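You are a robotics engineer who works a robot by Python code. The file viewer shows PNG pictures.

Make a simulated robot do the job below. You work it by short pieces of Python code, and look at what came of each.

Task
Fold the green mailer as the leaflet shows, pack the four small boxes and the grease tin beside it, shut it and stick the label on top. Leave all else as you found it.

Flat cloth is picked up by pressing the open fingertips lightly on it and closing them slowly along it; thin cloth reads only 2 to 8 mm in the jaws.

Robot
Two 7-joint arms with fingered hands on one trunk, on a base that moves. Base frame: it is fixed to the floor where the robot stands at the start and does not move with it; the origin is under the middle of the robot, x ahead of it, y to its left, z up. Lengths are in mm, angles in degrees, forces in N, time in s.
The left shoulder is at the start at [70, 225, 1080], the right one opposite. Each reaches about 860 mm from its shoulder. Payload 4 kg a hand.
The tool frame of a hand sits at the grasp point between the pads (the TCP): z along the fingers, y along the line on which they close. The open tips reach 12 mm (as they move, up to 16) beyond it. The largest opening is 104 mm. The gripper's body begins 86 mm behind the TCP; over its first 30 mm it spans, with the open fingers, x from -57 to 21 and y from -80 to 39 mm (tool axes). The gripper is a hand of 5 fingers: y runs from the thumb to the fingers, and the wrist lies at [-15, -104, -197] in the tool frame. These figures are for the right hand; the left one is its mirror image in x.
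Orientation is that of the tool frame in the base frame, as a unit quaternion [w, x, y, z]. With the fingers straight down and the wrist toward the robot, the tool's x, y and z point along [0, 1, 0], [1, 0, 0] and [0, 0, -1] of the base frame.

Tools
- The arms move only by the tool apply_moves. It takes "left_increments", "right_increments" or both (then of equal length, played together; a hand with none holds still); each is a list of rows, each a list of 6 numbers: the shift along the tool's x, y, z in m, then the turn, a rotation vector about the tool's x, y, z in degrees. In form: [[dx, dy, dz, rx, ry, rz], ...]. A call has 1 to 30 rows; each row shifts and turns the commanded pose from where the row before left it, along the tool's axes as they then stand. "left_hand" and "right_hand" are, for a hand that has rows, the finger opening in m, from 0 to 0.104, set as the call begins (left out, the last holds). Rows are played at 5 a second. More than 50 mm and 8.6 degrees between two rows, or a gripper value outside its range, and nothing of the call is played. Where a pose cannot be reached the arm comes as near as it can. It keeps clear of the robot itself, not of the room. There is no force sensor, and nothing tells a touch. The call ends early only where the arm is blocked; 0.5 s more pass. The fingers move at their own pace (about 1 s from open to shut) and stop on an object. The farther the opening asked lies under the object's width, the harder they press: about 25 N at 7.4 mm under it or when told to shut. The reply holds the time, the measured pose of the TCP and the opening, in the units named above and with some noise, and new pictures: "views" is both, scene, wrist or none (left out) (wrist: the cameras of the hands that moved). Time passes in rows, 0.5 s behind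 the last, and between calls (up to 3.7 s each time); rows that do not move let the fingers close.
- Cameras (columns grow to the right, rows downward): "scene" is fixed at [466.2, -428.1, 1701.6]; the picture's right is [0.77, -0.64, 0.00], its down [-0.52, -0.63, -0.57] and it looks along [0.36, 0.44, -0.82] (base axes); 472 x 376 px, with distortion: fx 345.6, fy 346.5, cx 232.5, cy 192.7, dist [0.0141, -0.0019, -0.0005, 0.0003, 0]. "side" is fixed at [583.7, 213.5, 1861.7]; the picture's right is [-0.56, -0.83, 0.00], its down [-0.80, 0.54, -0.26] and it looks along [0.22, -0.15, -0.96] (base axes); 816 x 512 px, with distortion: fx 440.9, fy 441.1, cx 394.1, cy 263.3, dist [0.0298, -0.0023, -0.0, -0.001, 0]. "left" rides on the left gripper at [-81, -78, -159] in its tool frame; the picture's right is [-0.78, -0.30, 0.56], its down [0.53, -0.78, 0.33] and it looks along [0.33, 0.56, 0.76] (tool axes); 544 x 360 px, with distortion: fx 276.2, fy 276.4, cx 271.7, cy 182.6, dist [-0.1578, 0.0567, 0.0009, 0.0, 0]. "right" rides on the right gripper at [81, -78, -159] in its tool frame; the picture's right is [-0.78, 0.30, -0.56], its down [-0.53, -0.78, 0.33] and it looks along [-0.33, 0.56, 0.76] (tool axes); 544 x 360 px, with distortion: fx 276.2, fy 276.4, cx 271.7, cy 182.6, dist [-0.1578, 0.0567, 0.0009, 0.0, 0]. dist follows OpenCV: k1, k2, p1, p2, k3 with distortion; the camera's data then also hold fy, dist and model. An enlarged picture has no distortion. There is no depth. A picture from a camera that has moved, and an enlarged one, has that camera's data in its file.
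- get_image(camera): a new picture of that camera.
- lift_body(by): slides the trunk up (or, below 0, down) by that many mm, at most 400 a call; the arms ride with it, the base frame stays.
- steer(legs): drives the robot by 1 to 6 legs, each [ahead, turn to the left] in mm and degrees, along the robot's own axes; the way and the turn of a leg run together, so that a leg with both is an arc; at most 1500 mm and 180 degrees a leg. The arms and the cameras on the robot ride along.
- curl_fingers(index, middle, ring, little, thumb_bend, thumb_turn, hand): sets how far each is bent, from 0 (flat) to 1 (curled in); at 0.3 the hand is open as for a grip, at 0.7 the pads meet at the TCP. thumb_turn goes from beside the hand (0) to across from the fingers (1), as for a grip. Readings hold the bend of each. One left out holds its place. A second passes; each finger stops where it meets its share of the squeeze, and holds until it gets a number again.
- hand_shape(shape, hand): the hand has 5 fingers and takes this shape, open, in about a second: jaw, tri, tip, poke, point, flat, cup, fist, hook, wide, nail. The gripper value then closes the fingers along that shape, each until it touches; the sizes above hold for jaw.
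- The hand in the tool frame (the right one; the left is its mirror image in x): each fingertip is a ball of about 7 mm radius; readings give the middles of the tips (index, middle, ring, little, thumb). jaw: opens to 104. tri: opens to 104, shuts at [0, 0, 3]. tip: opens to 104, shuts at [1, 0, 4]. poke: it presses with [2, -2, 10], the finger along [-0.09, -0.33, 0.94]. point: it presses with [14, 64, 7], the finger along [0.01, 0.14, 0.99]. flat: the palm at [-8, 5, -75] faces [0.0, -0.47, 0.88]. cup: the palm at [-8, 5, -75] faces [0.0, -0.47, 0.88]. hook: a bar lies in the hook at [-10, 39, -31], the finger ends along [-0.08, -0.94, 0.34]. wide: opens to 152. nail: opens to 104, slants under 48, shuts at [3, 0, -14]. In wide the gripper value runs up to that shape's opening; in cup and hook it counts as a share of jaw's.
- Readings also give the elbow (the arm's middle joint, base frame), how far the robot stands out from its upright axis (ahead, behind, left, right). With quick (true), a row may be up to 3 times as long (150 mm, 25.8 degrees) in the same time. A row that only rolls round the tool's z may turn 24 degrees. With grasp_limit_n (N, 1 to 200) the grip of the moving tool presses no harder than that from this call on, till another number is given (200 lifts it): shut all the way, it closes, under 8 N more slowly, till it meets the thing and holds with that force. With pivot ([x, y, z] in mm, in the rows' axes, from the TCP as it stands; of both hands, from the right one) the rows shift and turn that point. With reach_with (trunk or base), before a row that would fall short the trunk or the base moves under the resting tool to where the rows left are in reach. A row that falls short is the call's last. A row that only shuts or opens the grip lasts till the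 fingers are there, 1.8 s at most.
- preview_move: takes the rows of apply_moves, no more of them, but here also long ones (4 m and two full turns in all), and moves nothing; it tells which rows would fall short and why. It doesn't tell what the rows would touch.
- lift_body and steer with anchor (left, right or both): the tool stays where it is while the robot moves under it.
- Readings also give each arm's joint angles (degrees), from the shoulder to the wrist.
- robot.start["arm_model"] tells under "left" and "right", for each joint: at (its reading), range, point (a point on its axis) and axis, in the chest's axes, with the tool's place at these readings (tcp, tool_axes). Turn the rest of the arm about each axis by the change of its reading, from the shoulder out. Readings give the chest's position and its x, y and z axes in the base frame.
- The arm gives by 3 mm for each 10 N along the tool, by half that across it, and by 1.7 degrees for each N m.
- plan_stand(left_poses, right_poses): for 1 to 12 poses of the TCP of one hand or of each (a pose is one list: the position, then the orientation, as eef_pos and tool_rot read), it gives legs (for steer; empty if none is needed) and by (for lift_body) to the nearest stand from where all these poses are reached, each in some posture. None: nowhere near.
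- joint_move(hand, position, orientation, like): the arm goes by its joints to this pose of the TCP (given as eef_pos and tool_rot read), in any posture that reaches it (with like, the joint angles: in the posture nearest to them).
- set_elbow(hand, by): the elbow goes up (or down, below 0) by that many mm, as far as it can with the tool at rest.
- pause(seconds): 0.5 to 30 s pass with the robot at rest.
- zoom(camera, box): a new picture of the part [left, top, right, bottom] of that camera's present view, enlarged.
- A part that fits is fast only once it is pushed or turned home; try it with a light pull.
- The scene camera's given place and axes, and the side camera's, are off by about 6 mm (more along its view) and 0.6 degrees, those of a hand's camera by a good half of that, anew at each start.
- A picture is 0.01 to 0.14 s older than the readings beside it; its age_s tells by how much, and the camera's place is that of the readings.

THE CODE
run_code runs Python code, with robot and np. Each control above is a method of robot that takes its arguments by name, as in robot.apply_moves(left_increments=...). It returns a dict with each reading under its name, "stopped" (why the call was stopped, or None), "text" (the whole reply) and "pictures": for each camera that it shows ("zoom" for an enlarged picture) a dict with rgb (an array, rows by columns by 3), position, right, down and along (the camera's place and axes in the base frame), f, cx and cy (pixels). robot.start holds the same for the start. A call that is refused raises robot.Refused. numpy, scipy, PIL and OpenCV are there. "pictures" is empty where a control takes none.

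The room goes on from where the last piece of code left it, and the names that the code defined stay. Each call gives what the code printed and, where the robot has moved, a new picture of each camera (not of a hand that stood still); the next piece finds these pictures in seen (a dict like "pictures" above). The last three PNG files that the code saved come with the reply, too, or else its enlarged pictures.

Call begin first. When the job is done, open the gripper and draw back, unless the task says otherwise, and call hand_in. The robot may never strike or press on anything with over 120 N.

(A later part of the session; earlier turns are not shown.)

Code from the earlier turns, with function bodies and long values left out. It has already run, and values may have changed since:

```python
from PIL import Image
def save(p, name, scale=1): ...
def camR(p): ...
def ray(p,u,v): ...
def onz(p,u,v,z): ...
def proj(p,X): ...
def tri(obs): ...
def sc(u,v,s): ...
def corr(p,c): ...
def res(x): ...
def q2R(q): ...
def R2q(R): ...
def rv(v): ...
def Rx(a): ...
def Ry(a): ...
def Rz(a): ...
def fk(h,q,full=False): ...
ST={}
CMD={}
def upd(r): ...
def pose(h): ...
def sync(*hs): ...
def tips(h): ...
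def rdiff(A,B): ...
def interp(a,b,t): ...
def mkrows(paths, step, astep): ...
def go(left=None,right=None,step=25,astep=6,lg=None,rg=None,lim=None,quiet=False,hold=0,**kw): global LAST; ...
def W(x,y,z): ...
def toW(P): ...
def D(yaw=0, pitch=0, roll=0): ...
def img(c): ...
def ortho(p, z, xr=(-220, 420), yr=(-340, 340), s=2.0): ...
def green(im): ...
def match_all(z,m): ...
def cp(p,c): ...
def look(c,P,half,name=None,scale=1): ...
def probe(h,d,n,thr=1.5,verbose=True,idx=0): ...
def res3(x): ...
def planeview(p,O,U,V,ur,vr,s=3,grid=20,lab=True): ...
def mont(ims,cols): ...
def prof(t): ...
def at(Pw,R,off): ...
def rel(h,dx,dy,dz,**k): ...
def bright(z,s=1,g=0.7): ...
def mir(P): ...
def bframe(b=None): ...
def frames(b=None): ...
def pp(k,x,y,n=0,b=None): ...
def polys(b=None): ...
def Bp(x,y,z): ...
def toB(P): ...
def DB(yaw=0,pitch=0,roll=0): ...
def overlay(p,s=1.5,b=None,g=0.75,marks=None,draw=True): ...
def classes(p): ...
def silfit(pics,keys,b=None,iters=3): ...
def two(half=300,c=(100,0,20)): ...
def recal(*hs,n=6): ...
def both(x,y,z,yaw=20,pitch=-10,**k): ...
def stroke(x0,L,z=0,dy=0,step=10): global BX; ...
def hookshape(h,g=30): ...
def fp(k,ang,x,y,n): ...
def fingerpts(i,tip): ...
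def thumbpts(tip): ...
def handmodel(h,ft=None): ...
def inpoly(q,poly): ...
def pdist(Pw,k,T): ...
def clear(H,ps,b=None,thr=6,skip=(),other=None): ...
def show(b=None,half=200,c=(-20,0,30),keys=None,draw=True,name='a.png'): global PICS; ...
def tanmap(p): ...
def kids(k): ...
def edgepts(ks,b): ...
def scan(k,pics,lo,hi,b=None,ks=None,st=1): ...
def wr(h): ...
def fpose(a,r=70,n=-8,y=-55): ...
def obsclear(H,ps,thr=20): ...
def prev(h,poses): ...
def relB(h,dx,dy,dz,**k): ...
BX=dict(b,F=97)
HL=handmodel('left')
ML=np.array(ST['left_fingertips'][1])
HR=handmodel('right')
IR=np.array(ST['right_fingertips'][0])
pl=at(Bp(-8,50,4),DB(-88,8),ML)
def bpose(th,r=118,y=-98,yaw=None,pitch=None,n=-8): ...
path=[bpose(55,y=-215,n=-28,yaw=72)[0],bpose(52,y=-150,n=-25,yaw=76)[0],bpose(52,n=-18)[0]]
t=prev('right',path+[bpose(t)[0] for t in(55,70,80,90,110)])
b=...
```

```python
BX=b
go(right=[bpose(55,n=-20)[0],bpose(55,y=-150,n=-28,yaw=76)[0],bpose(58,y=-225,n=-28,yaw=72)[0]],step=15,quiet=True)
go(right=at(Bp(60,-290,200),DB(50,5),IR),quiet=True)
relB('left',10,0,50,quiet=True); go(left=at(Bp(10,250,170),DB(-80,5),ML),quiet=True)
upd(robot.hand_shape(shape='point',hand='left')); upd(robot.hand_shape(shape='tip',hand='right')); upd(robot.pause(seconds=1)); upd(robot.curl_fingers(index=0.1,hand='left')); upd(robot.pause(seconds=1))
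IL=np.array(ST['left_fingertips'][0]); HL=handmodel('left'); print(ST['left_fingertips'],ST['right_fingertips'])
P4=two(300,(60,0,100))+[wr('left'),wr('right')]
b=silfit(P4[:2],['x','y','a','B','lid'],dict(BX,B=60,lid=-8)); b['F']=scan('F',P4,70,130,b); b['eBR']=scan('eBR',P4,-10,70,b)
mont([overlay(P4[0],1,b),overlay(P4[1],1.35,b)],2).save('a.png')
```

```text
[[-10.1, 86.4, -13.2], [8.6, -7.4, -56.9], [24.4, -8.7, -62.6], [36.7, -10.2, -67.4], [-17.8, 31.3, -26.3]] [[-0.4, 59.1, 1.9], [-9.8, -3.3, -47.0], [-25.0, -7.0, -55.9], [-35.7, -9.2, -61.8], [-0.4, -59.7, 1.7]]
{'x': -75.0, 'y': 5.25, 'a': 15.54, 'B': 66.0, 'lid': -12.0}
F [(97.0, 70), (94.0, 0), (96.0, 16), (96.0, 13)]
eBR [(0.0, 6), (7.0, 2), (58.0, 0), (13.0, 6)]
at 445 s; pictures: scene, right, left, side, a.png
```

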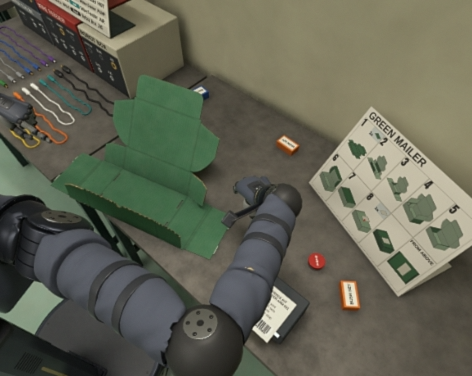

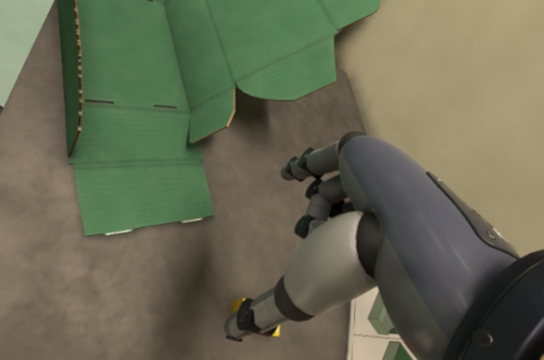

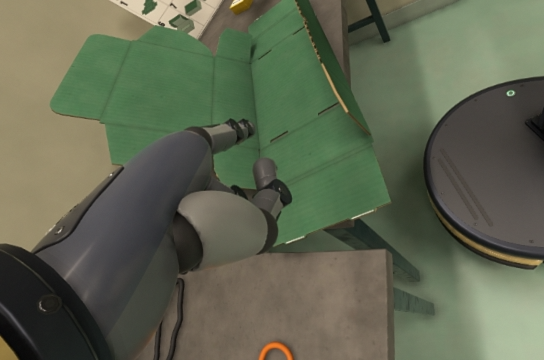

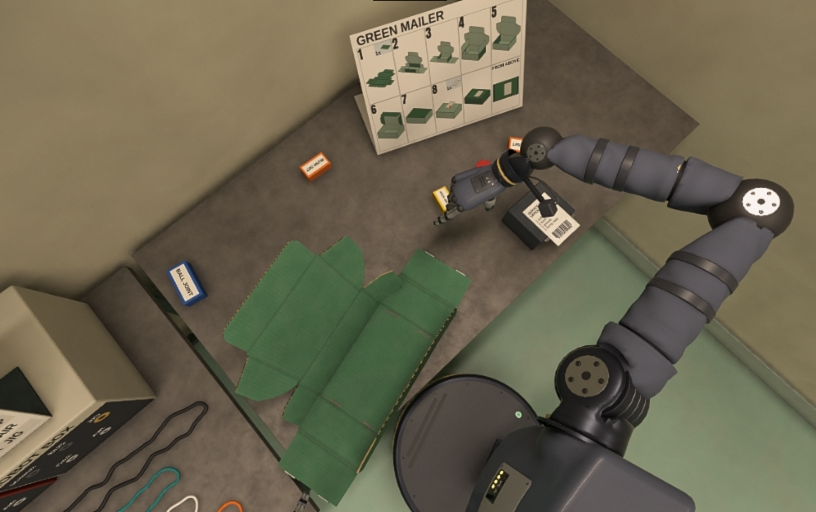

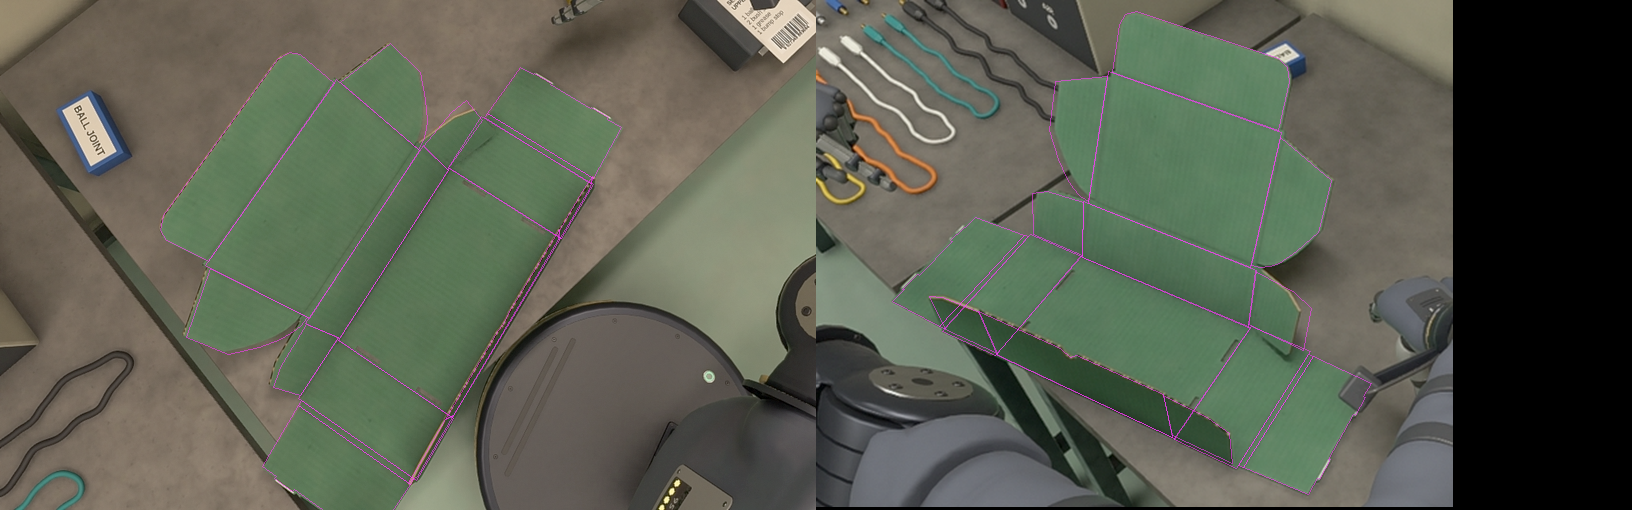

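```python
BX=dict(b,eBR=25)
FT={}
for bd in (0,.1,.2,.4,.62):
    upd(robot.curl_fingers(index=bd,hand='right')); upd(robot.pause(seconds=.5)); FT[bd]=np.array(ST['right_fingertips']); print(bd,FT[bd][0],FT[bd][4])
TR=FT[.62][4]; pr=at(Bp(-42,-196,4),DB(6,8),TR)
for bd in FT: print(bd,toB(pr[0]+pr[1]@FT[bd][0]),clear(handmodel('right',FT[bd]),pr,dict(BX,B=88,lid=3,eBR=-15 if bd<.3 else 25)))
def lpose(th,r=118,y=98,yaw=None,pitch=None,n=-8):
    pitch=np.interp(th,[60,110],[25,-10]) if pitch is None else pitch
    yaw=np.interp(th,[60,85],[-92,-98]) if yaw is None else yaw
    ld=np.interp(th,[62,90],[-12,10]); bb=dict(BX,B=th,lid=ld)
    return at(pp('lid',84+r,y,n,bb),DB(yaw,pitch),IL),bb
path=[lpose(64,y=230,n=-32)[0],lpose(64,y=150,n=-32)[0],lpose(64,n=-22)[0]]
for ps in path: print(clear(HL,ps),'|',obsclear(HL,ps))
for th in (70,80,90,105,120): ps,bb=lpose(th); print(th,clear(HL,ps,bb),'|',obsclear(HL,ps))
print(prev('left',path+[lpose(t)[0] for t in(70,80,90,110,120)])[:200]); print(prev('right',[pr])[:200])
Image.new('RGB',(8,8)).save('a.png')
```

```text
0 [ 9.3 77.6 -6.7] [ -0.4 -59.7   1.7]
0.1 [  9.3  84.9 -14.2] [ -0.4 -59.7   1.7]
0.2 [ 7.6 73.3 -4. ] [ -0.4 -59.7   1.7]
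0.4 [ 5.9 46.2  3.9] [ -0.4 -59.7   1.7]
0.62 [ 6.2 17.5  3.9] [ -0.4 -59.7   1.7]
0 [  91.  -172.3   31.4] th3/SR:-4 th3/table:-2 idx3/eBR:-0 idx2/eBR:4 th3/PR:5
0.1 [  97.2 -171.6   39.9] idx3/eBR:-6 th3/SR:-4 th3/table:-2 idx2/eBR:-2 th3/PR:5
0.2 [  87.4 -174.4   28.2] th3/SR:-4 th3/table:-2 idx3/eBR:4 th3/PR:5
0.4 [  61.9 -178.7   16.6] idx1/eBR:-9 idx2/eBR:-9 idx3/eBR:-6 th3/SR:-4 th3/table:-2 mid1/eBR:-1
0.62 [  33.6 -181.4   12.6] th3/SR:-4 th3/table:-2 mid1/eBR:-1 mid2/eBR:-1 idx1/eBR:3 idx2/eBR:3
 | 
 | 
palm/dL:-7 idx1/dL:-5 idx2/dL:0 idx2/lid:4 | 
70 idx2/lid:-8 palm/dL:-8 idx2/dL:-8 idx3/lid:-6 idx1/dL:-6 th3/dL:-2 | 
80 idx1/dL:-3 idx2/dL:-3 palm/dL:-3 idx2/lid:-2 idx3/lid:-2 th3/dL:-2 | 
90 idx3/lid:-0 th3/dL:1 idx2/lid:3 th2/dL:5 | 
105 idx3/lid:-0 | 
120 idx3/lid:-0 | 
every row is in reach
left fingertips at the last pose, as now bent (base frame): [[610.0, 325.0, 907.0], [605.0, 411.0, 966.0], [620.0, 417.0, 973.0], [632.0, 420.0, 977.0], [588.0, 373.0, 929.0]]
every row is in reach
right fingertips at the last pose, as now bent (base frame): [[732.0, 75.0, 815.0], [715.0, 48.0, 863.0], [719.0, 32.0, 871.0], [722.0, 21.0, 877.0], [669.0, 32.0, 807.0]]
at 453 s; pictures: scene, right, side, a.png
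```

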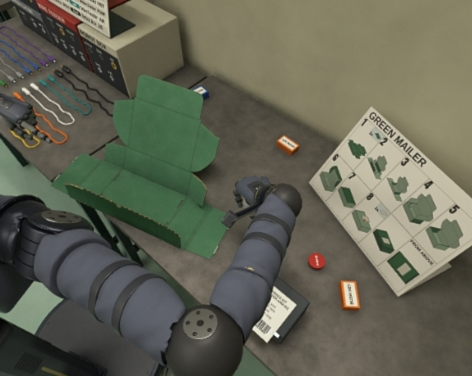

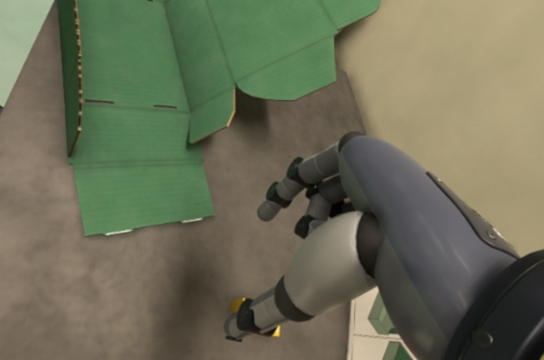

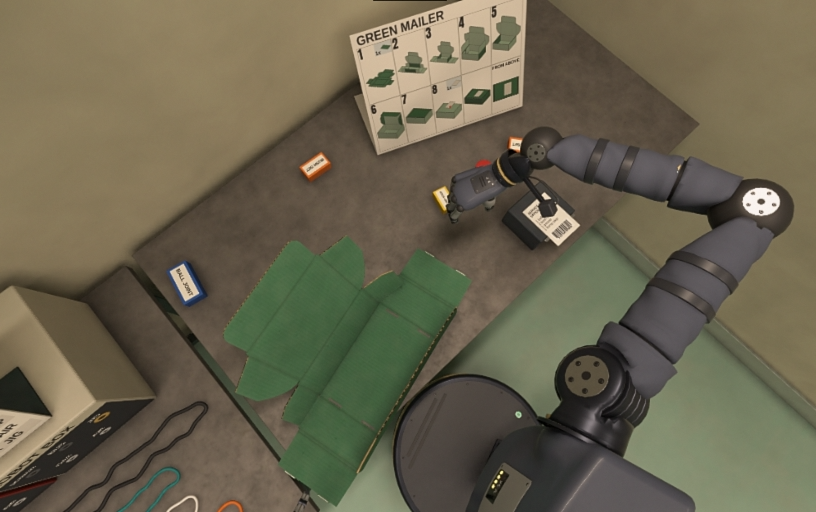

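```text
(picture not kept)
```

```python
recal(n=4)
go(right=(pr[0]+[0,0,120],pr[1]),quiet=True); go(right=(pr[0]+[0,0,20],pr[1]),step=15,quiet=True); go(right=(pr[0]+[0,0,-1],pr[1]),step=6)
go(left=path[0],quiet=True); go(left=path[1:],step=15,quiet=True)
go(left=[lpose(t)[0] for t in(68,76,84,92)],step=12)
upd(robot.curl_fingers(index=0.1,hand='right')); upd(robot.pause(seconds=1)); print(ST['right_fingertips'][0])
z1=look('side',Bp(84,-150,40),90)
upd(robot.curl_fingers(index=0.62,hand='right')); upd(robot.pause(seconds=1))
z2=look('side',Bp(84,-150,40),90); z3=wr('right')
b=silfit(two(300,(60,0,100)),['x','y','a','B','lid'],dict(BX,B=90,lid=10,eBR=0))
mont([overlay(z1,.8,b),overlay(z2,.8,b),overlay(z3,1.2,b)],2).save('a.png')
```

```text
recal left [ 0.1  0.7 -0.2 -0.1 -0.   0.2]
recal right [-0.3  2.4  0.1 -0.  -0.   0.2]
right pos [726.1  39.1 821.8] err [  7.1 -19.7   5.8] rot [ 0.3  0.8 -5.2] q [-56, 134, -8, 134, 155, 50, -34] gap 62.0
left pos [647.  432.2 905.1] err [-0.8 -0.8  0.4] rot [-0.1  0.1 -0.4] q [86, 38, -98, 90, 122, -56, -63] gap 41.8
[8.7, 85.2, -12.5]
{'x': -119.25, 'y': -19.75, 'a': 33.54, 'B': 58.0, 'lid': 9.5}
at 473 s; pictures: scene, right, left, side, a.png
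```

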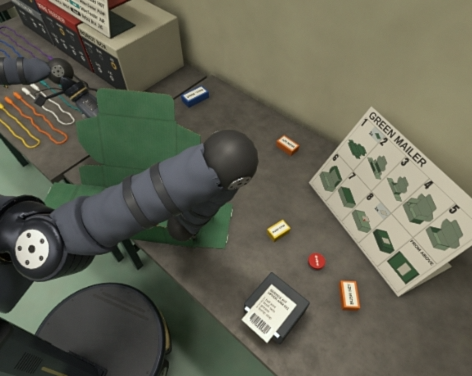

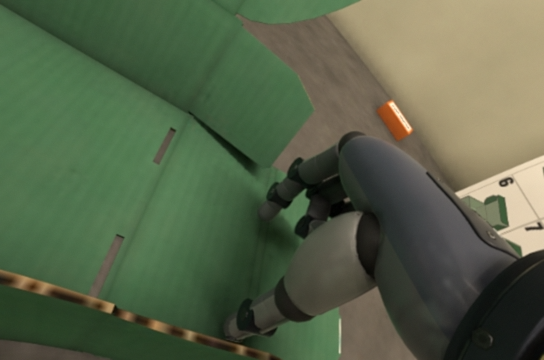

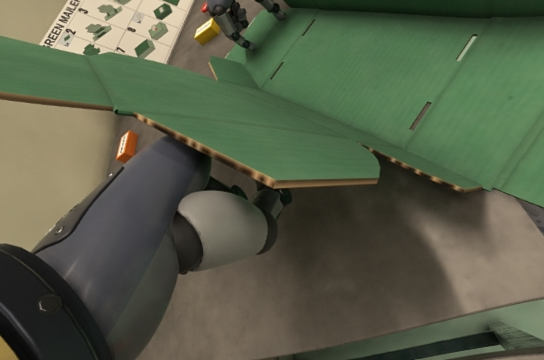

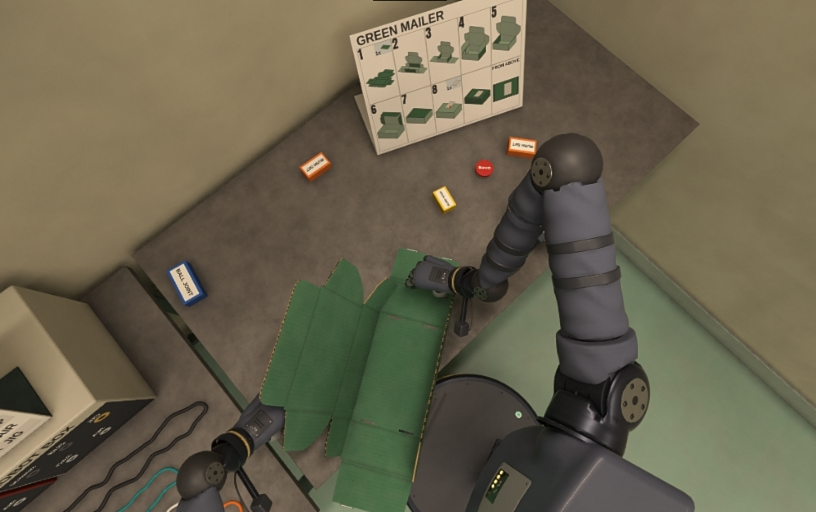

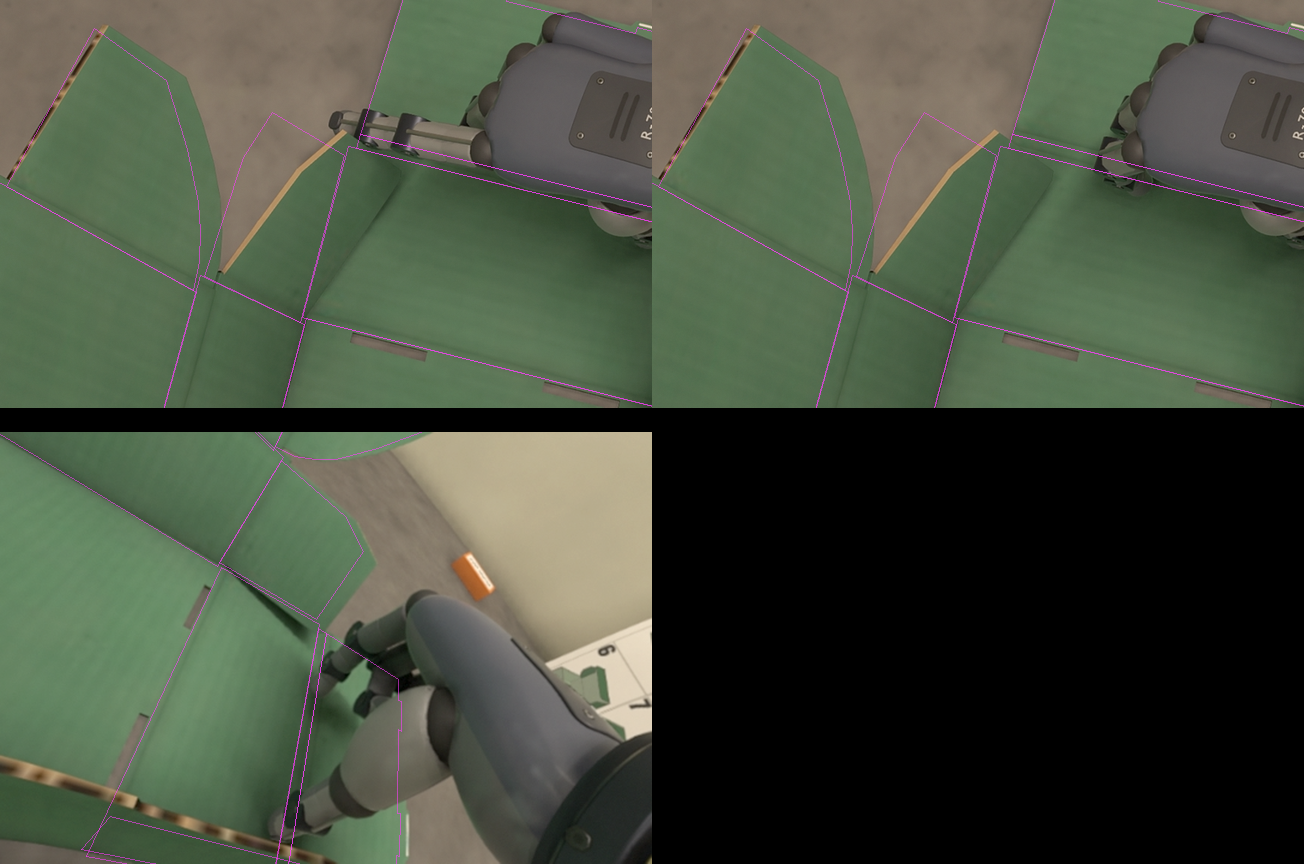

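```python
BX=dict(b,eBR=25,B=66,lid=0)
print(toB(tips('left')[0]),toB(tips('right')[4]))
relB('left',35,10,-5,step=10,quiet=True); relB('left',10,110,30,step=15,quiet=True); rel('left',0,0,130)
sync('right'); rel('right',0,-20,130,step=15)
b=show(half=300,c=(60,0,100),keys=['x','y','a','B','lid'])
```

```text
[158.8  64.5 119.2] [ -58.2 -201.8    9.1]
left pos [ 600.9  549.4 1061.1] err [-0.2 -2.9  1.4] rot [ 0.1 -0.   0.1] q [98, 51, -88, 85, 130, -82, -67] gap 40.5
right pos [731.6  19.1 950.5] err [ 2.4 -0.3 -1.3] rot [0. 0. 0.] q [-18, 143, -27, 143, 153, 30, -26] gap 61.8
{'x': -117.75, 'y': -19.75, 'a': 33.73, 'B': 58.0, 'lid': 0.0}
at 481 s; pictures: scene, right, left, side, a.png
```

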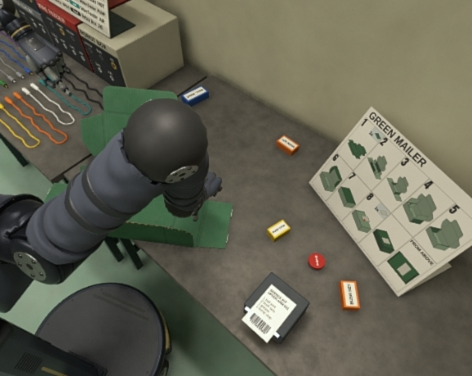

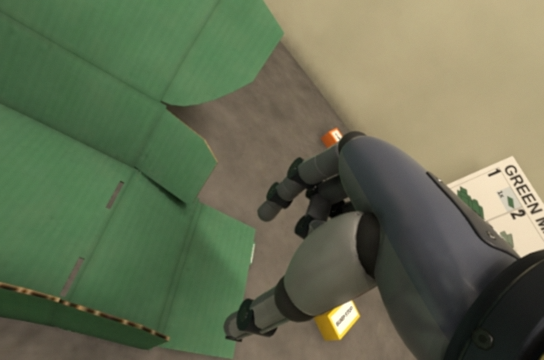

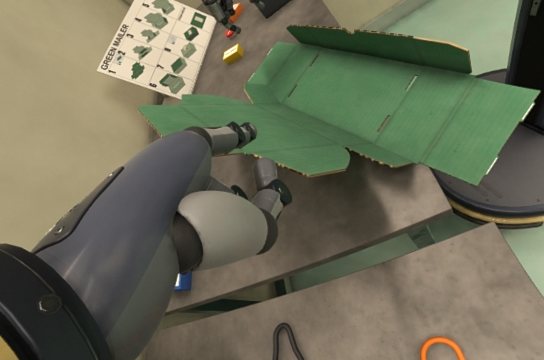

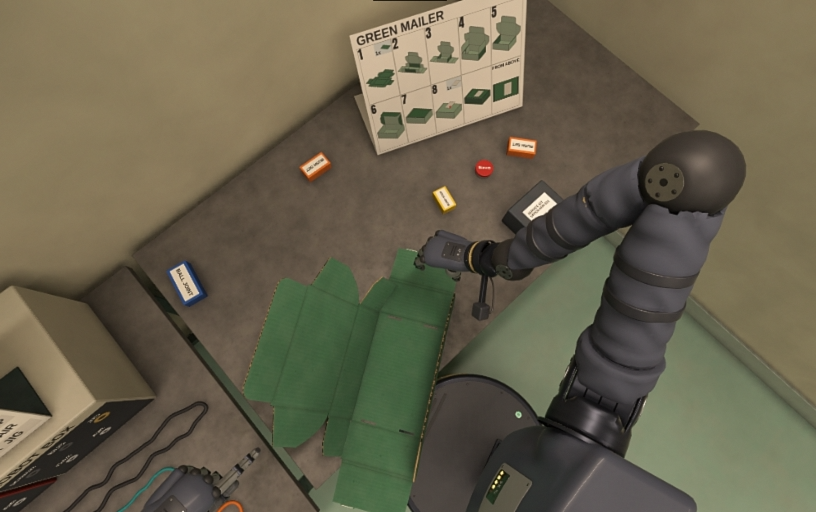

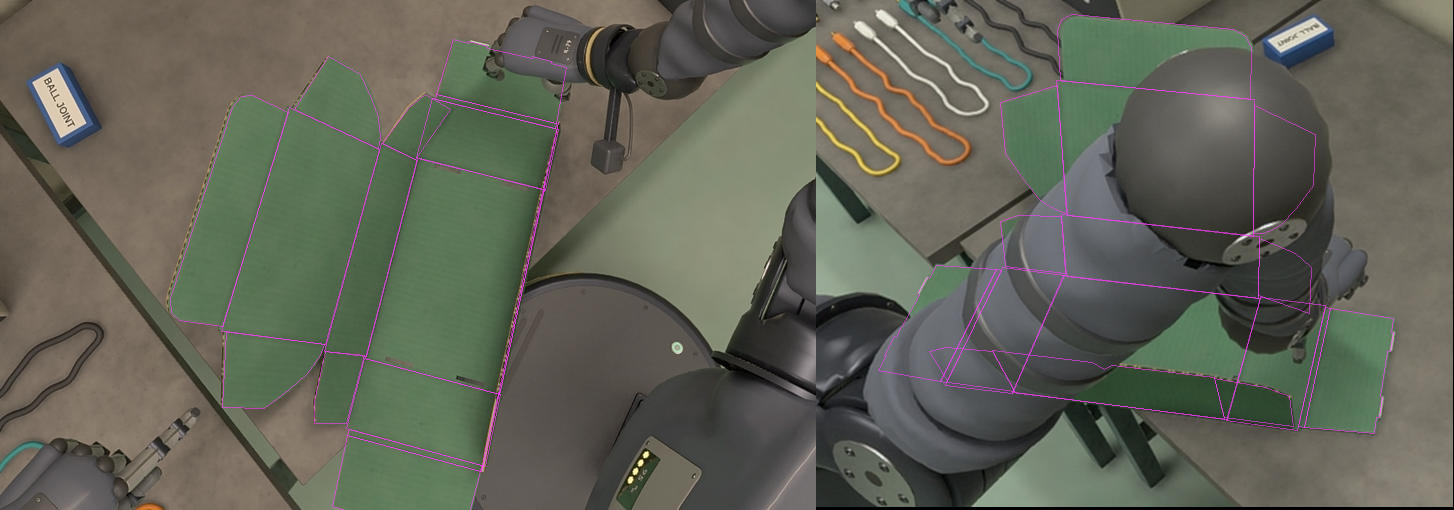

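```python
BX=b
_go=go
class Off(Exception): pass
def go(left=None,right=None,tol=13,check=True,**k):
    if check:
        a={}
        P={h:(v if isinstance(v,list) else [v]) for h,v in(('left',left),('right',right)) if v is not None}
        if P:
            rows,_=mkrows(P,1000,170)
            if len(next(iter(rows.values())))<=30 and max(np.abs(np.array(r_)[:,:3]).sum()+np.abs(np.array(r_)[:,3:]).sum()/300 for r_ in rows.values())>0.03:
                t=robot.preview_move(**{h+'_increments':rows[h] for h in rows})['text']
                if 'fall short' in t: raise Off('preview: '+t[:400])
    ok=_go(left=left,right=right,**k)
    if not ok: raise Off('stopped')
    for h,v in(('left',left),('right',right)):
        if v is not None:
            e=np.linalg.norm(pose(h)[0]-CMD[h][0])
            if e>tol: print(h,ST[h+'_joint angles']); raise Off('%s off by %.0f'%(h,e))
    return ok
def jm(h,ps,like=None):
    k=dict(like=[float(a) for a in like]) if like is not None else {}
    r=upd(robot.joint_move(hand=h,position=[float(a) for a in ps[0]],orientation=R2q(ps[1]),**k)); CMD[h]=(np.array(ps[0],float),ps[1])
    print(h,r['stopped'],pose(h)[0]-ps[0],ST[h+'_joint angles'])
upd(robot.lift_body(by=120)); sync()
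go(right=(W(-20,-400,1120),D(45,5)))
jm('right',(W(-30,-420,1120),D(45,0)),like=[70,60,-65,110,70,-70,20])
```

```text
right pos [ 741.8 -167.2 1119.8] err [ 1.2  0.4 -0.2] rot [ 0.1 -0.1 -0.1] q [58, 127, -75, 117, 137, -41, -56] gap 61.8
right None [ 0.1  0.7 -0.7] [67.3, 125.5, -77.2, 115.4, 126.1, -50.7, -47.1]
at 486 s; pictures: scene, right, left, side
```

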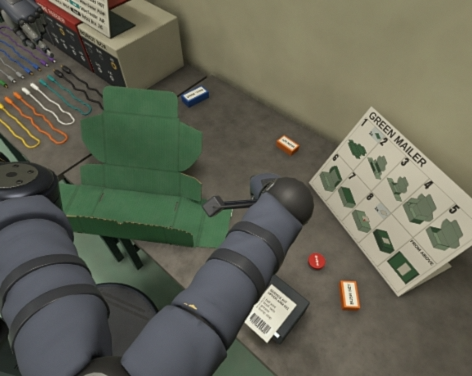

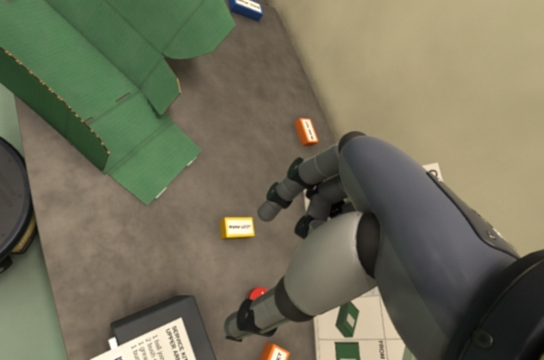

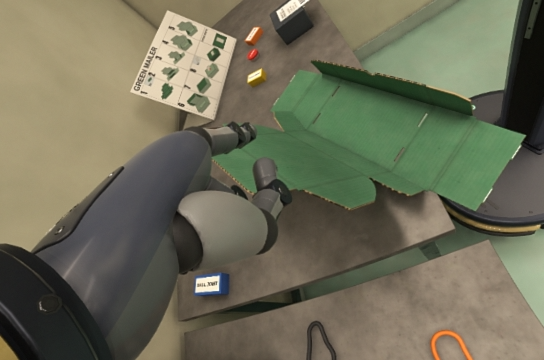

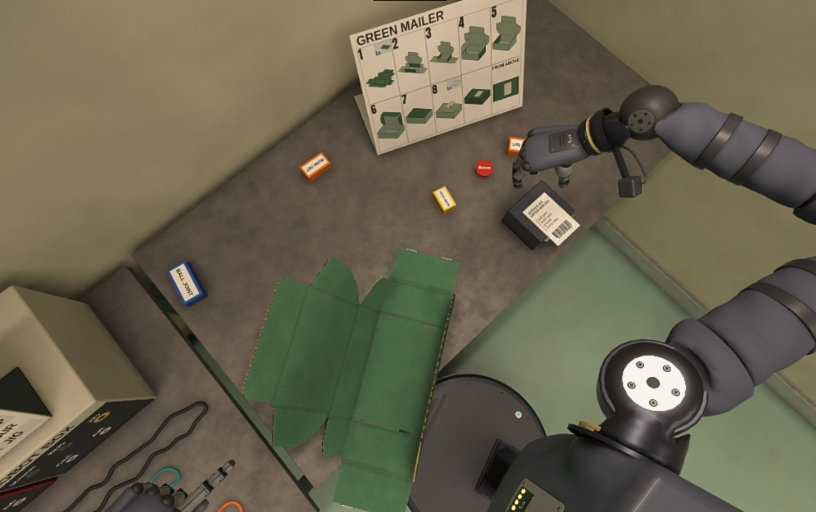

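```python
r=upd(robot.steer(legs=[[0,-30],[-115,0],[0,11]])); sync(); print(r['stopped'],toW(ST['chest position']),ST['robot x, y, heading'])
go(left=(W(-130,330,1130),D(-30)),right=(W(-130,-330,1130),D(30)))
upd(robot.lift_body(by=-120)); sync()
for h in('left','right'): upd(robot.hand_shape(shape='jaw',hand=h))
go(lg=45,rg=45,hold=4); recal(n=4); print(ST['left_elbow'],ST['right_elbow'])
b=show(half=300,c=(60,0,100),keys=['x','y','a','B','lid'])
```

```text
None [-593.7   -6.1 1300.2] [115.3, 140.1, 7.5]
left pos [ 525.   536.7 1130.3] err [-0.2 -1.8  0.3] rot [-0.4 -0.  -0.2] q [96, 88, -91, 120, 90, -57, 4] gap 40.5
right pos [ 623.  -112.6 1130.6] err [1.4 1.9 0.6] rot [-0.2  0.2 -0. ] q [56, 81, -48, 120, 86, -63, 6] gap 61.8
left pos [ 524.5  536.5 1009.7] err [ 0.4 -1.  -1. ] rot [ 0.2 -0.  -0. ] q [98, 88, -93, 120, 90, -57, 4] gap 45.3
right pos [ 622. -113. 1011.] err [ 1.8  0.9 -0.3] rot [0. 0. 0.] q [57, 81, -49, 120, 86, -62, 6] gap 45.1
recal left [ 0.2  0.5 -1.1  0.1  0.1  0. ]
recal right [2.  0.4 0.7 0.  0.  0. ]
[141.1, 702.4, 1186.2] [317.0, -390.2, 1159.4]
{'x': -117.75, 'y': -19.75, 'a': 33.73, 'B': 58.0, 'lid': 0.0}
at 501 s; pictures: scene, right, left, side, a.png
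```

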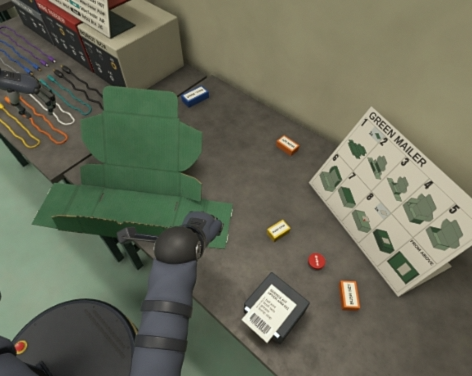

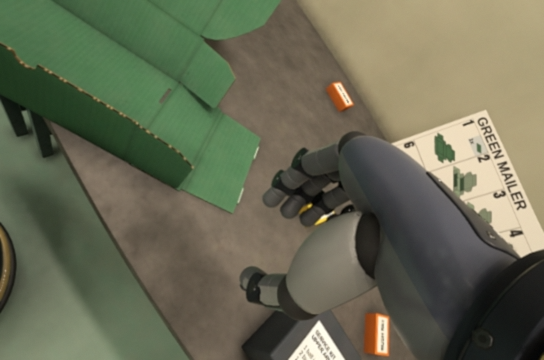

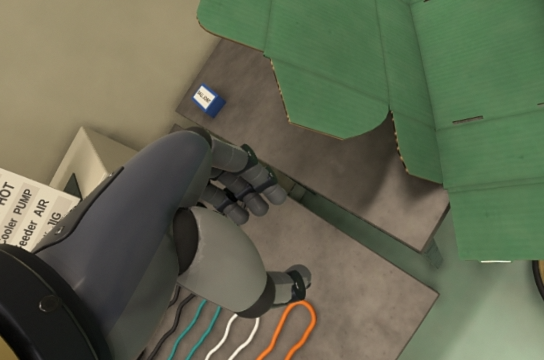

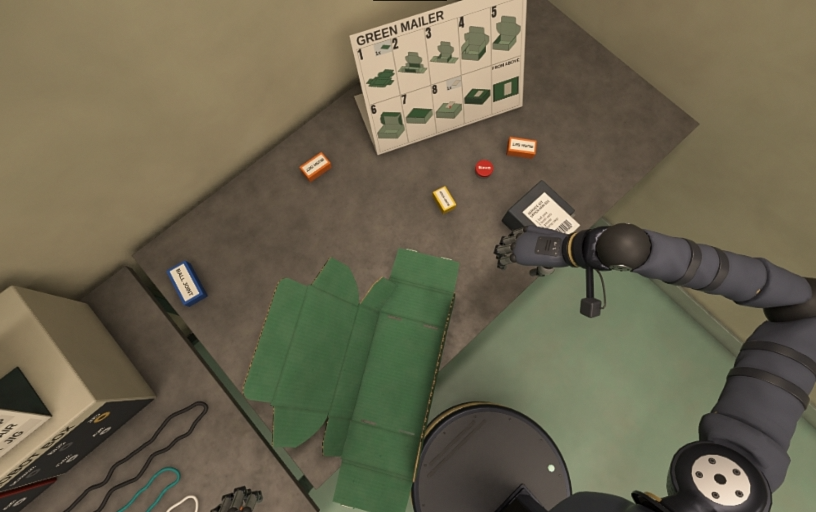

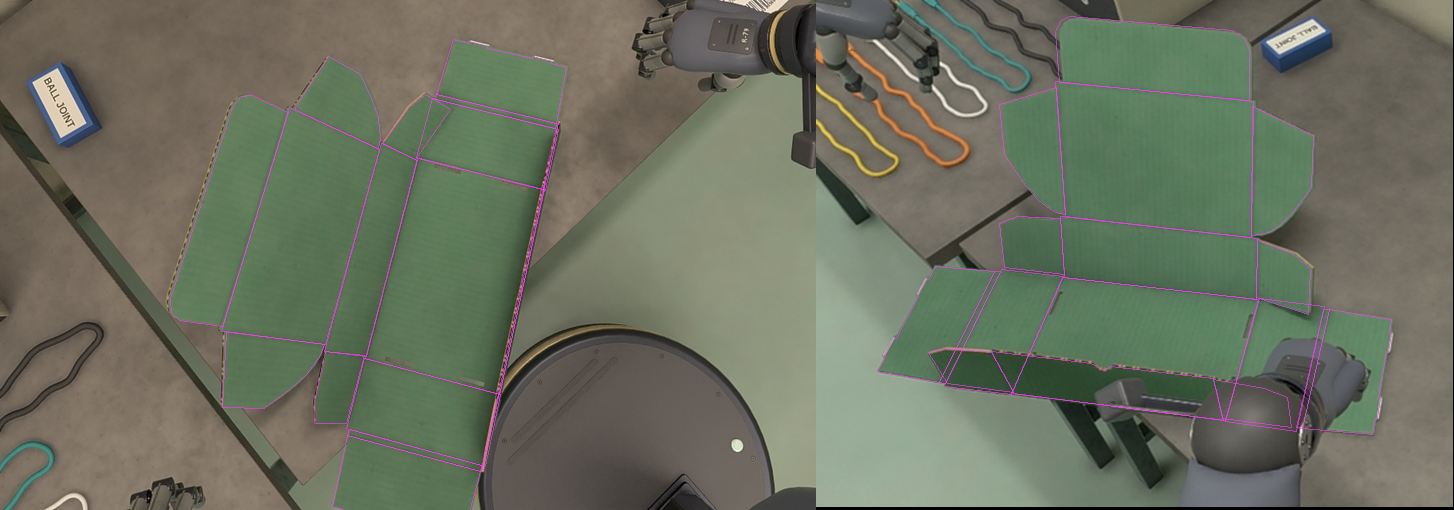

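```python
BX=b; HL=handmodel('left'); HR=handmodel('right')
def pinchF(h,y,z=58,yaw=0,up=0,pitch=0): 
    x=-84-z/np.tan(np.radians(BX['F']))-0.5; return (Bp(x,y,z+up),DB(yaw,pitch))
pl=pinchF('left',113,yaw=-10); pr=pinchF('right',-113,yaw=8)
print(clear(HL,pl,other=(HR,pr)),clear(HR,pr))
print(prev('left',[pinchF('left',113,yaw=-10,up=90),pl])[:250]); print(prev('right',[pinchF('right',-113,yaw=8,up=90),pr])[:250])
Image.new('RGB',(8,8)).save('a.png')
```

```text
left hand would fall short: row 1, 2 (row 1: joint 4 at its end (1 is at the shoulder); short by 187.0 mm and 30.0 degrees; another posture of the arm reaches the last pose; with reach_with the robot looks for a place from which the rows are in reach
every row is in reach
right fingertips at the last pose, as now bent (base frame): [[620.0, 84.0, 856.0], [632.0, 73.0, 856.0], [645.0, 63.0, 859.0], [659.0, 55.0, 872.0], [586.0, 34.0, 857.0]]
at 501 s; pictures: scene, side, a.png
```

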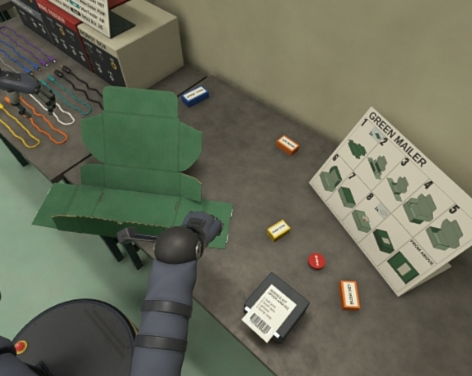

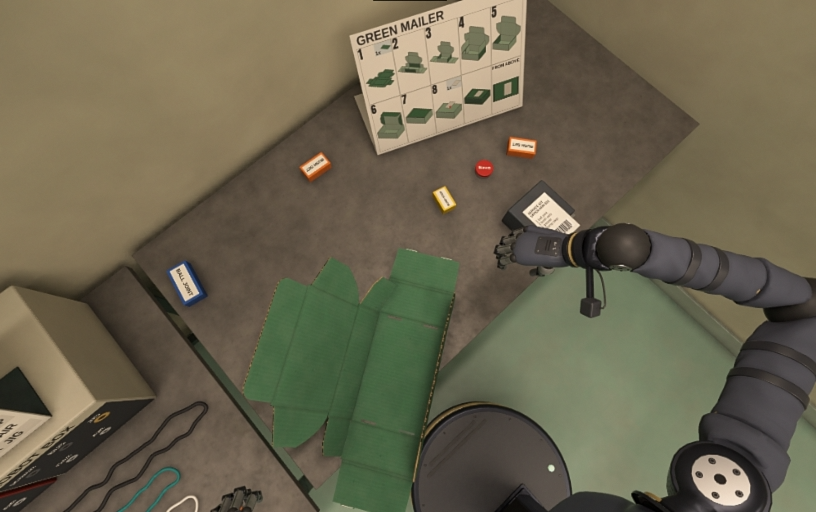

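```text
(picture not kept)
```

```python
go(right=pinchF('right',-60,up=70),quiet=True); go(right=pinchF('right',-60),step=12,quiet=True)
go(rg=0,lim=20,hold=6)
go(right=pinchF('right',-60,up=10),step=6,quiet=True)
B0=dict(BX); path=[]
for t in np.linspace(0,1,6)[1:]:
    BX.update(x=B0['x']+(-55-B0['x'])*t,y=B0['y']+(-15-B0['y'])*t,a=B0['a']+(-3-B0['a'])*t); path.append(pinchF('right',-60,up=10))
go(right=path,step=10,astep=3); go(right=pinchF('right',-60,up=1),step=6,quiet=True)
b=show(half=300,c=(60,0,100),keys=['x','y','a','B','lid'])
```

```text
right pos [568.4  97.  859.4] err [-2.1 -0.2 -1.6] rot [ 0.3 -0.1  0. ] q [46, 47, -66, 126, 39, -68, 38] gap 0.0
right pos [577.2 141.3 868.9] err [-0.2  0.3 -2.1] rot [ 0.2 -0.3  0. ] q [46, 27, -67, 123, 19, -102, 74] gap 0.0
{'x': -49.25, 'y': -23.5, 'a': -7.5, 'B': 58.0, 'lid': -4.0}
at 514 s; pictures: scene, right, side, a.png
```

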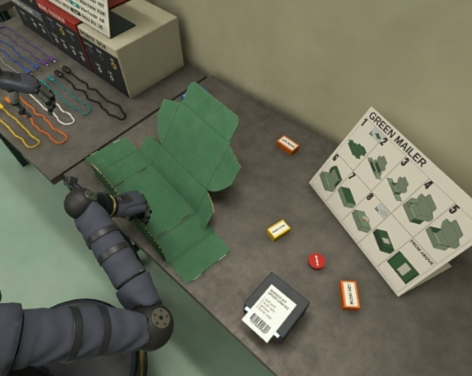

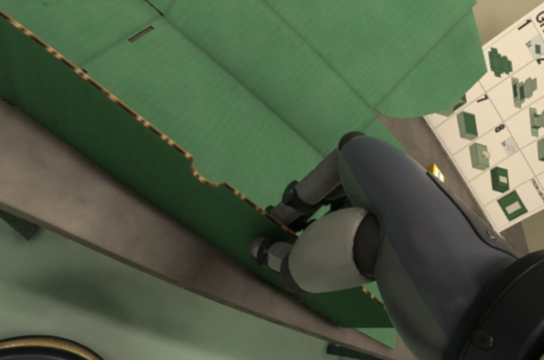

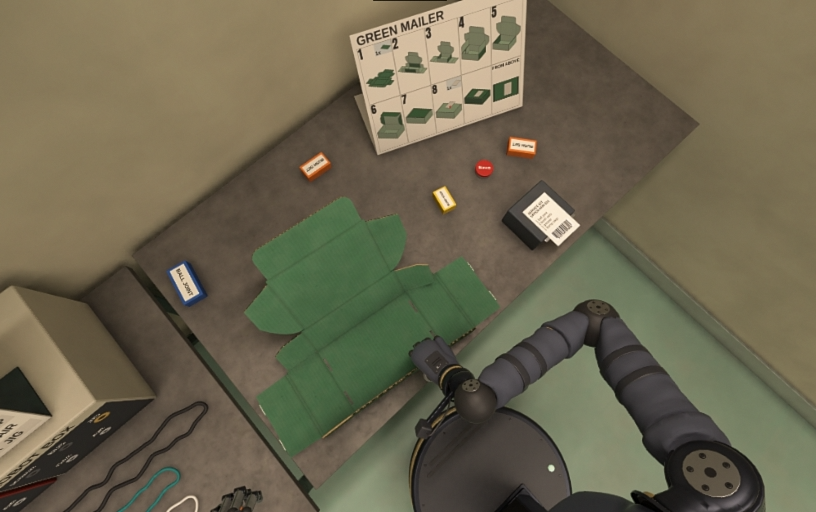

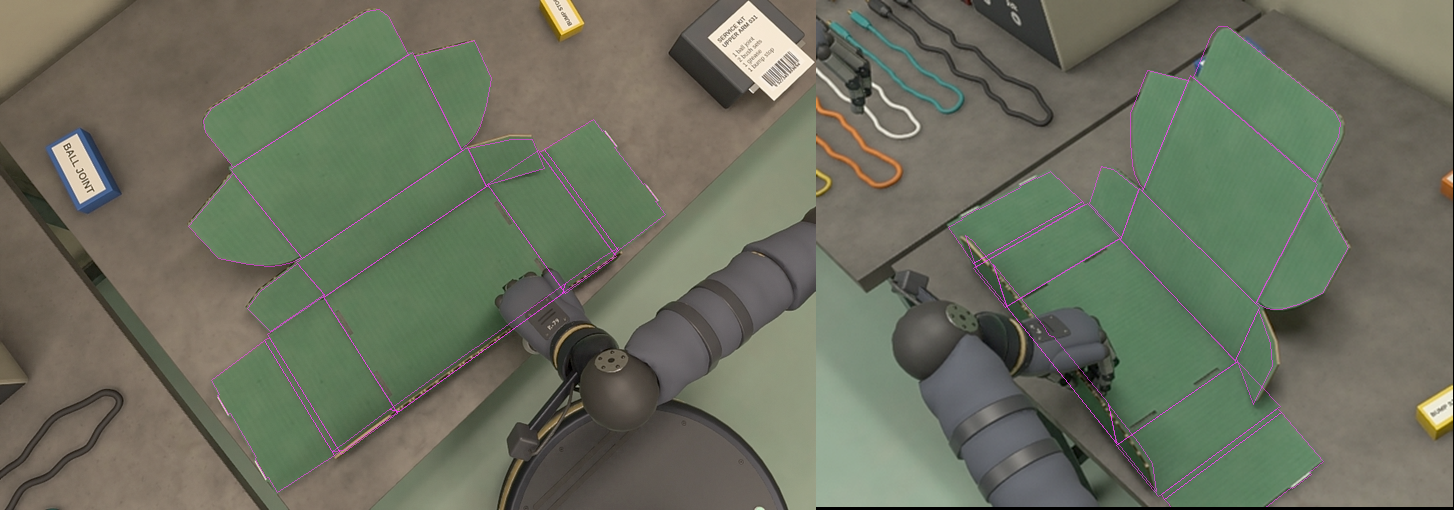

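```python
BX=b
go(rg=45,lim=200,hold=4,quiet=True); rel('right',-5,0,70,quiet=True)
go(right=(W(-150,-370,1020),D(50,5)),left=(W(-150,350,1010),D(-50)),quiet=True)
r=upd(robot.steer(legs=[[75,0],[0,10]])); upd(robot.lift_body(by=-40)); sync(); print(r['stopped'],toW(ST['chest position']),ST['robot x, y, heading'])
upd(robot.hand_shape(shape='point',hand='right')); upd(robot.pause(seconds=1.5)); upd(robot.curl_fingers(index=0.1,hand='right')); go(lg=104,hold=4,quiet=True); recal(n=4)
HR=handmodel('right'); HL=handmodel('left'); IR=np.array(ST['right_fingertips'][0])
BX=silfit(two(300,(60,0,100)),['x','y','a','B','lid'])
pl=(Bp(-25,212,4),DB(-88))
def bpose(th,r=112,y=-35,yaw=None,pitch=None,n=-8):
    pitch=np.interp(th,[58,110],[27,0]) if pitch is None else pitch
    yaw=np.interp(th,[58,85],[90,96]) if yaw is None else yaw
    ld=np.interp(th,[58,85],[-4,12]); bb=dict(BX,B=th,lid=ld)
    return at(pp('lid',84+r,y,n,bb),DB(yaw,pitch),IR),bb
path=[bpose(58,y=-230,n=-40,r=125)[0],bpose(58,y=-130,n=-45,r=125)[0],bpose(58,n=-40,r=122)[0]]
for ps in path: print(clear(HR,ps),'|',obsclear(HR,ps))
for th in(60,70,90,110,120,130):
    ps,bb=bpose(th); print(th,clear(HR,ps,bb),'|',obsclear(HR,ps),'|',clear(HL,pl,dict(bb,lid=20),skip=['base','SL','IL','PL'],thr=10))
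print(prev('left',[pl])[:150]); print(prev('right',path+[bpose(t)[0] for t in(60,70,80,90,110,125)])[:250])
Image.new('RGB',(8,8)).save('a.png')
```

```text
None [-517.7   -6.5 1142.3] [192.3, 149.6, 17.7]
recal left [ 0.5 -0.1 -0.1  0.1 -0.1 -0. ]
recal right [-0.5  0.1 -1.1  0.1  0.   0. ]
{'x': -50.75, 'y': -23.5, 'a': -7.5, 'B': 58.0, 'lid': -4.0}
 | th2/yellow:17
 | 
 | 
60 th1/dR:-14 palm/dR:-14 palm/lid:-8 idx2/lid:-8 idx3/lid:-8 mid1/lid:-6 |  | mid3/table:-6 idx3/table:-5 th3/table:-4 ring3/table:-2 mid2/table:10
70 palm/dR:-12 palm/lid:-10 idx1/lid:-9 idx2/lid:-9 th1/dR:-7 idx3/lid:-4 |  | mid3/table:-6 idx3/table:-5 th3/table:-4 ring3/table:-2 mid2/table:10
90 th3/lid:-1 idx3/lid:-0 th2/lid:1 th2/dR:2 th3/dR:2 idx2/lid:3 |  | mid3/table:-6 idx3/table:-5 th3/table:-4 ring3/table:-2 mid2/table:10
110 idx3/lid:-0 th3/lid:5 |  | mid3/table:-6 idx3/table:-5 th3/table:-4 ring3/table:-2 mid2/table:10
120 idx3/lid:-0 |  | mid3/table:-6 idx3/table:-5 th3/table:-4 ring3/table:-2 palm/dL:7 ring1/dL:9
130 idx3/lid:-0 |  | palm/dL:-7 mid3/table:-6 mid1/dL:-5 idx3/table:-5 th3/table:-4 ring3/table:-2
every row is in reach
left fingertips at the last pose, as now bent (base frame): [[622.0, 353.0, 804.0], [639.0, 353.0, 803.0], [655.0, 354.0, 806.0]
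every row is in reach
right fingertips at the last pose, as now bent (base frame): [[676.0, 165.0, 897.0], [706.0, 75.0, 941.0], [722.0, 74.0, 946.0], [734.0, 76.0, 951.0], [676.0, 110.0, 911.0]]
at 537 s; pictures: scene, right, left, side, a.png
```

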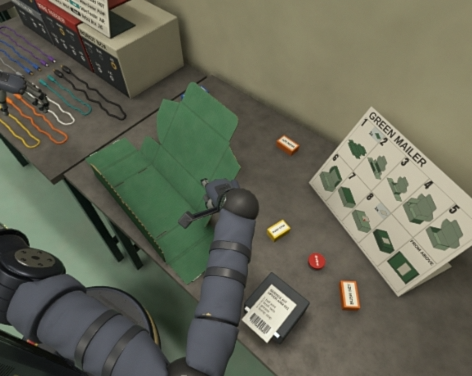

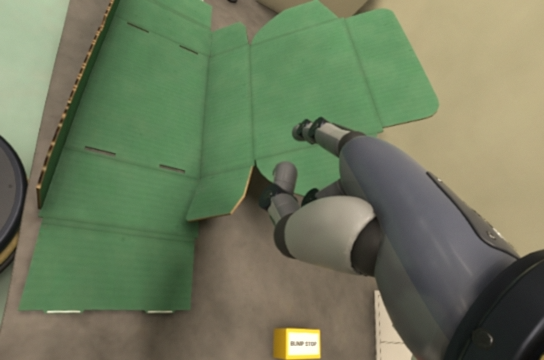

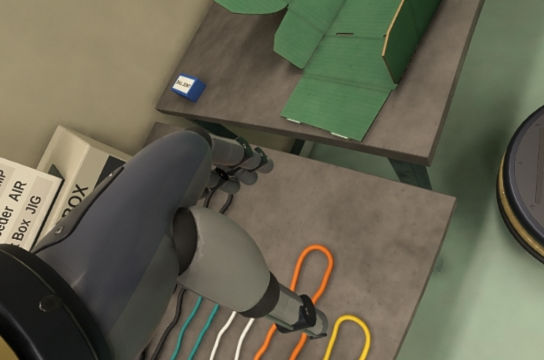

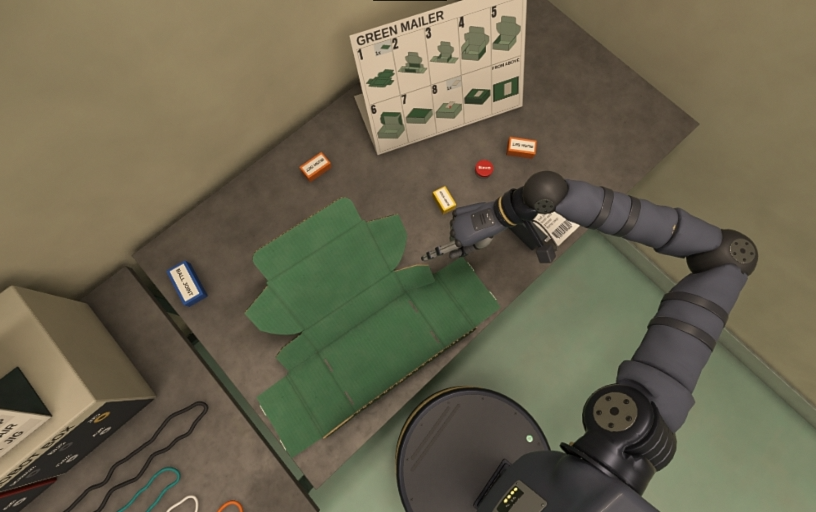

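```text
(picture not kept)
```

```python
def up(ps,dz): return (ps[0]+[0,0,dz],ps[1])
path=[bpose(58,y=-212,n=-38,r=130,pitch=20)[0],bpose(58,y=-130,n=-42,r=128,pitch=24)[0],bpose(58,n=-40,r=122)[0]]
print(clear(HR,path[0]),obsclear(HR,path[0],40))
go(left=up(pl,130),right=up(bpose(58,y=-235,n=-38,r=130,pitch=20)[0],130),quiet=True)
go(left=up(pl,20),right=up(bpose(58,y=-225,n=-38,r=130,pitch=20)[0],20),quiet=True)
go(left=pl,step=6); go(right=path,step=15)
go(right=[bpose(t)[0] for t in range(58,119,6)],step=15)
pics=two(300,(30,0,120))
go(right=[bpose(t,pitch=5)[0] for t in(100,85,68)],step=15,quiet=True); robot.pause(seconds=2)
b1=silfit(pics,['x','y','a','B','lid','rol'],dict(BX,B=115,lid=15)); overlay(pics[1],1.5,b1).save('b.png')
b=show(dict(b1,B=85,lid=0,rol=0),half=300,c=(60,0,120),keys=['x','y','a','B','lid'])
```

```text
mid2/yellow:37
left pos [627.3 413.1 811.5] err [0.4 1.2 4.5] rot [-0.8  0.3  0. ] q [76, 42, -92, 89, 116, -60, -70] gap 95.5
right pos [848.9  97.2 829.1] err [-1.  -1.1 -2.1] rot [-0.3  0.3 -0.2] q [45, 40, -34, 60, 113, -73, -80] gap 41.4
right pos [708.4  81.6 890.7] err [ 0.5 -0.8  0.2] rot [-0.6 -0.   0.6] q [47, 58, -43, 106, 96, -75, -42] gap 42.7
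{'x': -60.75, 'y': -20.0, 'a': -10.97, 'B': 106.0, 'lid': 15.5, 'rol': -2.62}
{'x': -63.75, 'y': -26.0, 'a': -10.97, 'B': 77.0, 'lid': -7.0}
at 559 s; pictures: scene, right, left, side, b.png, a.png
```

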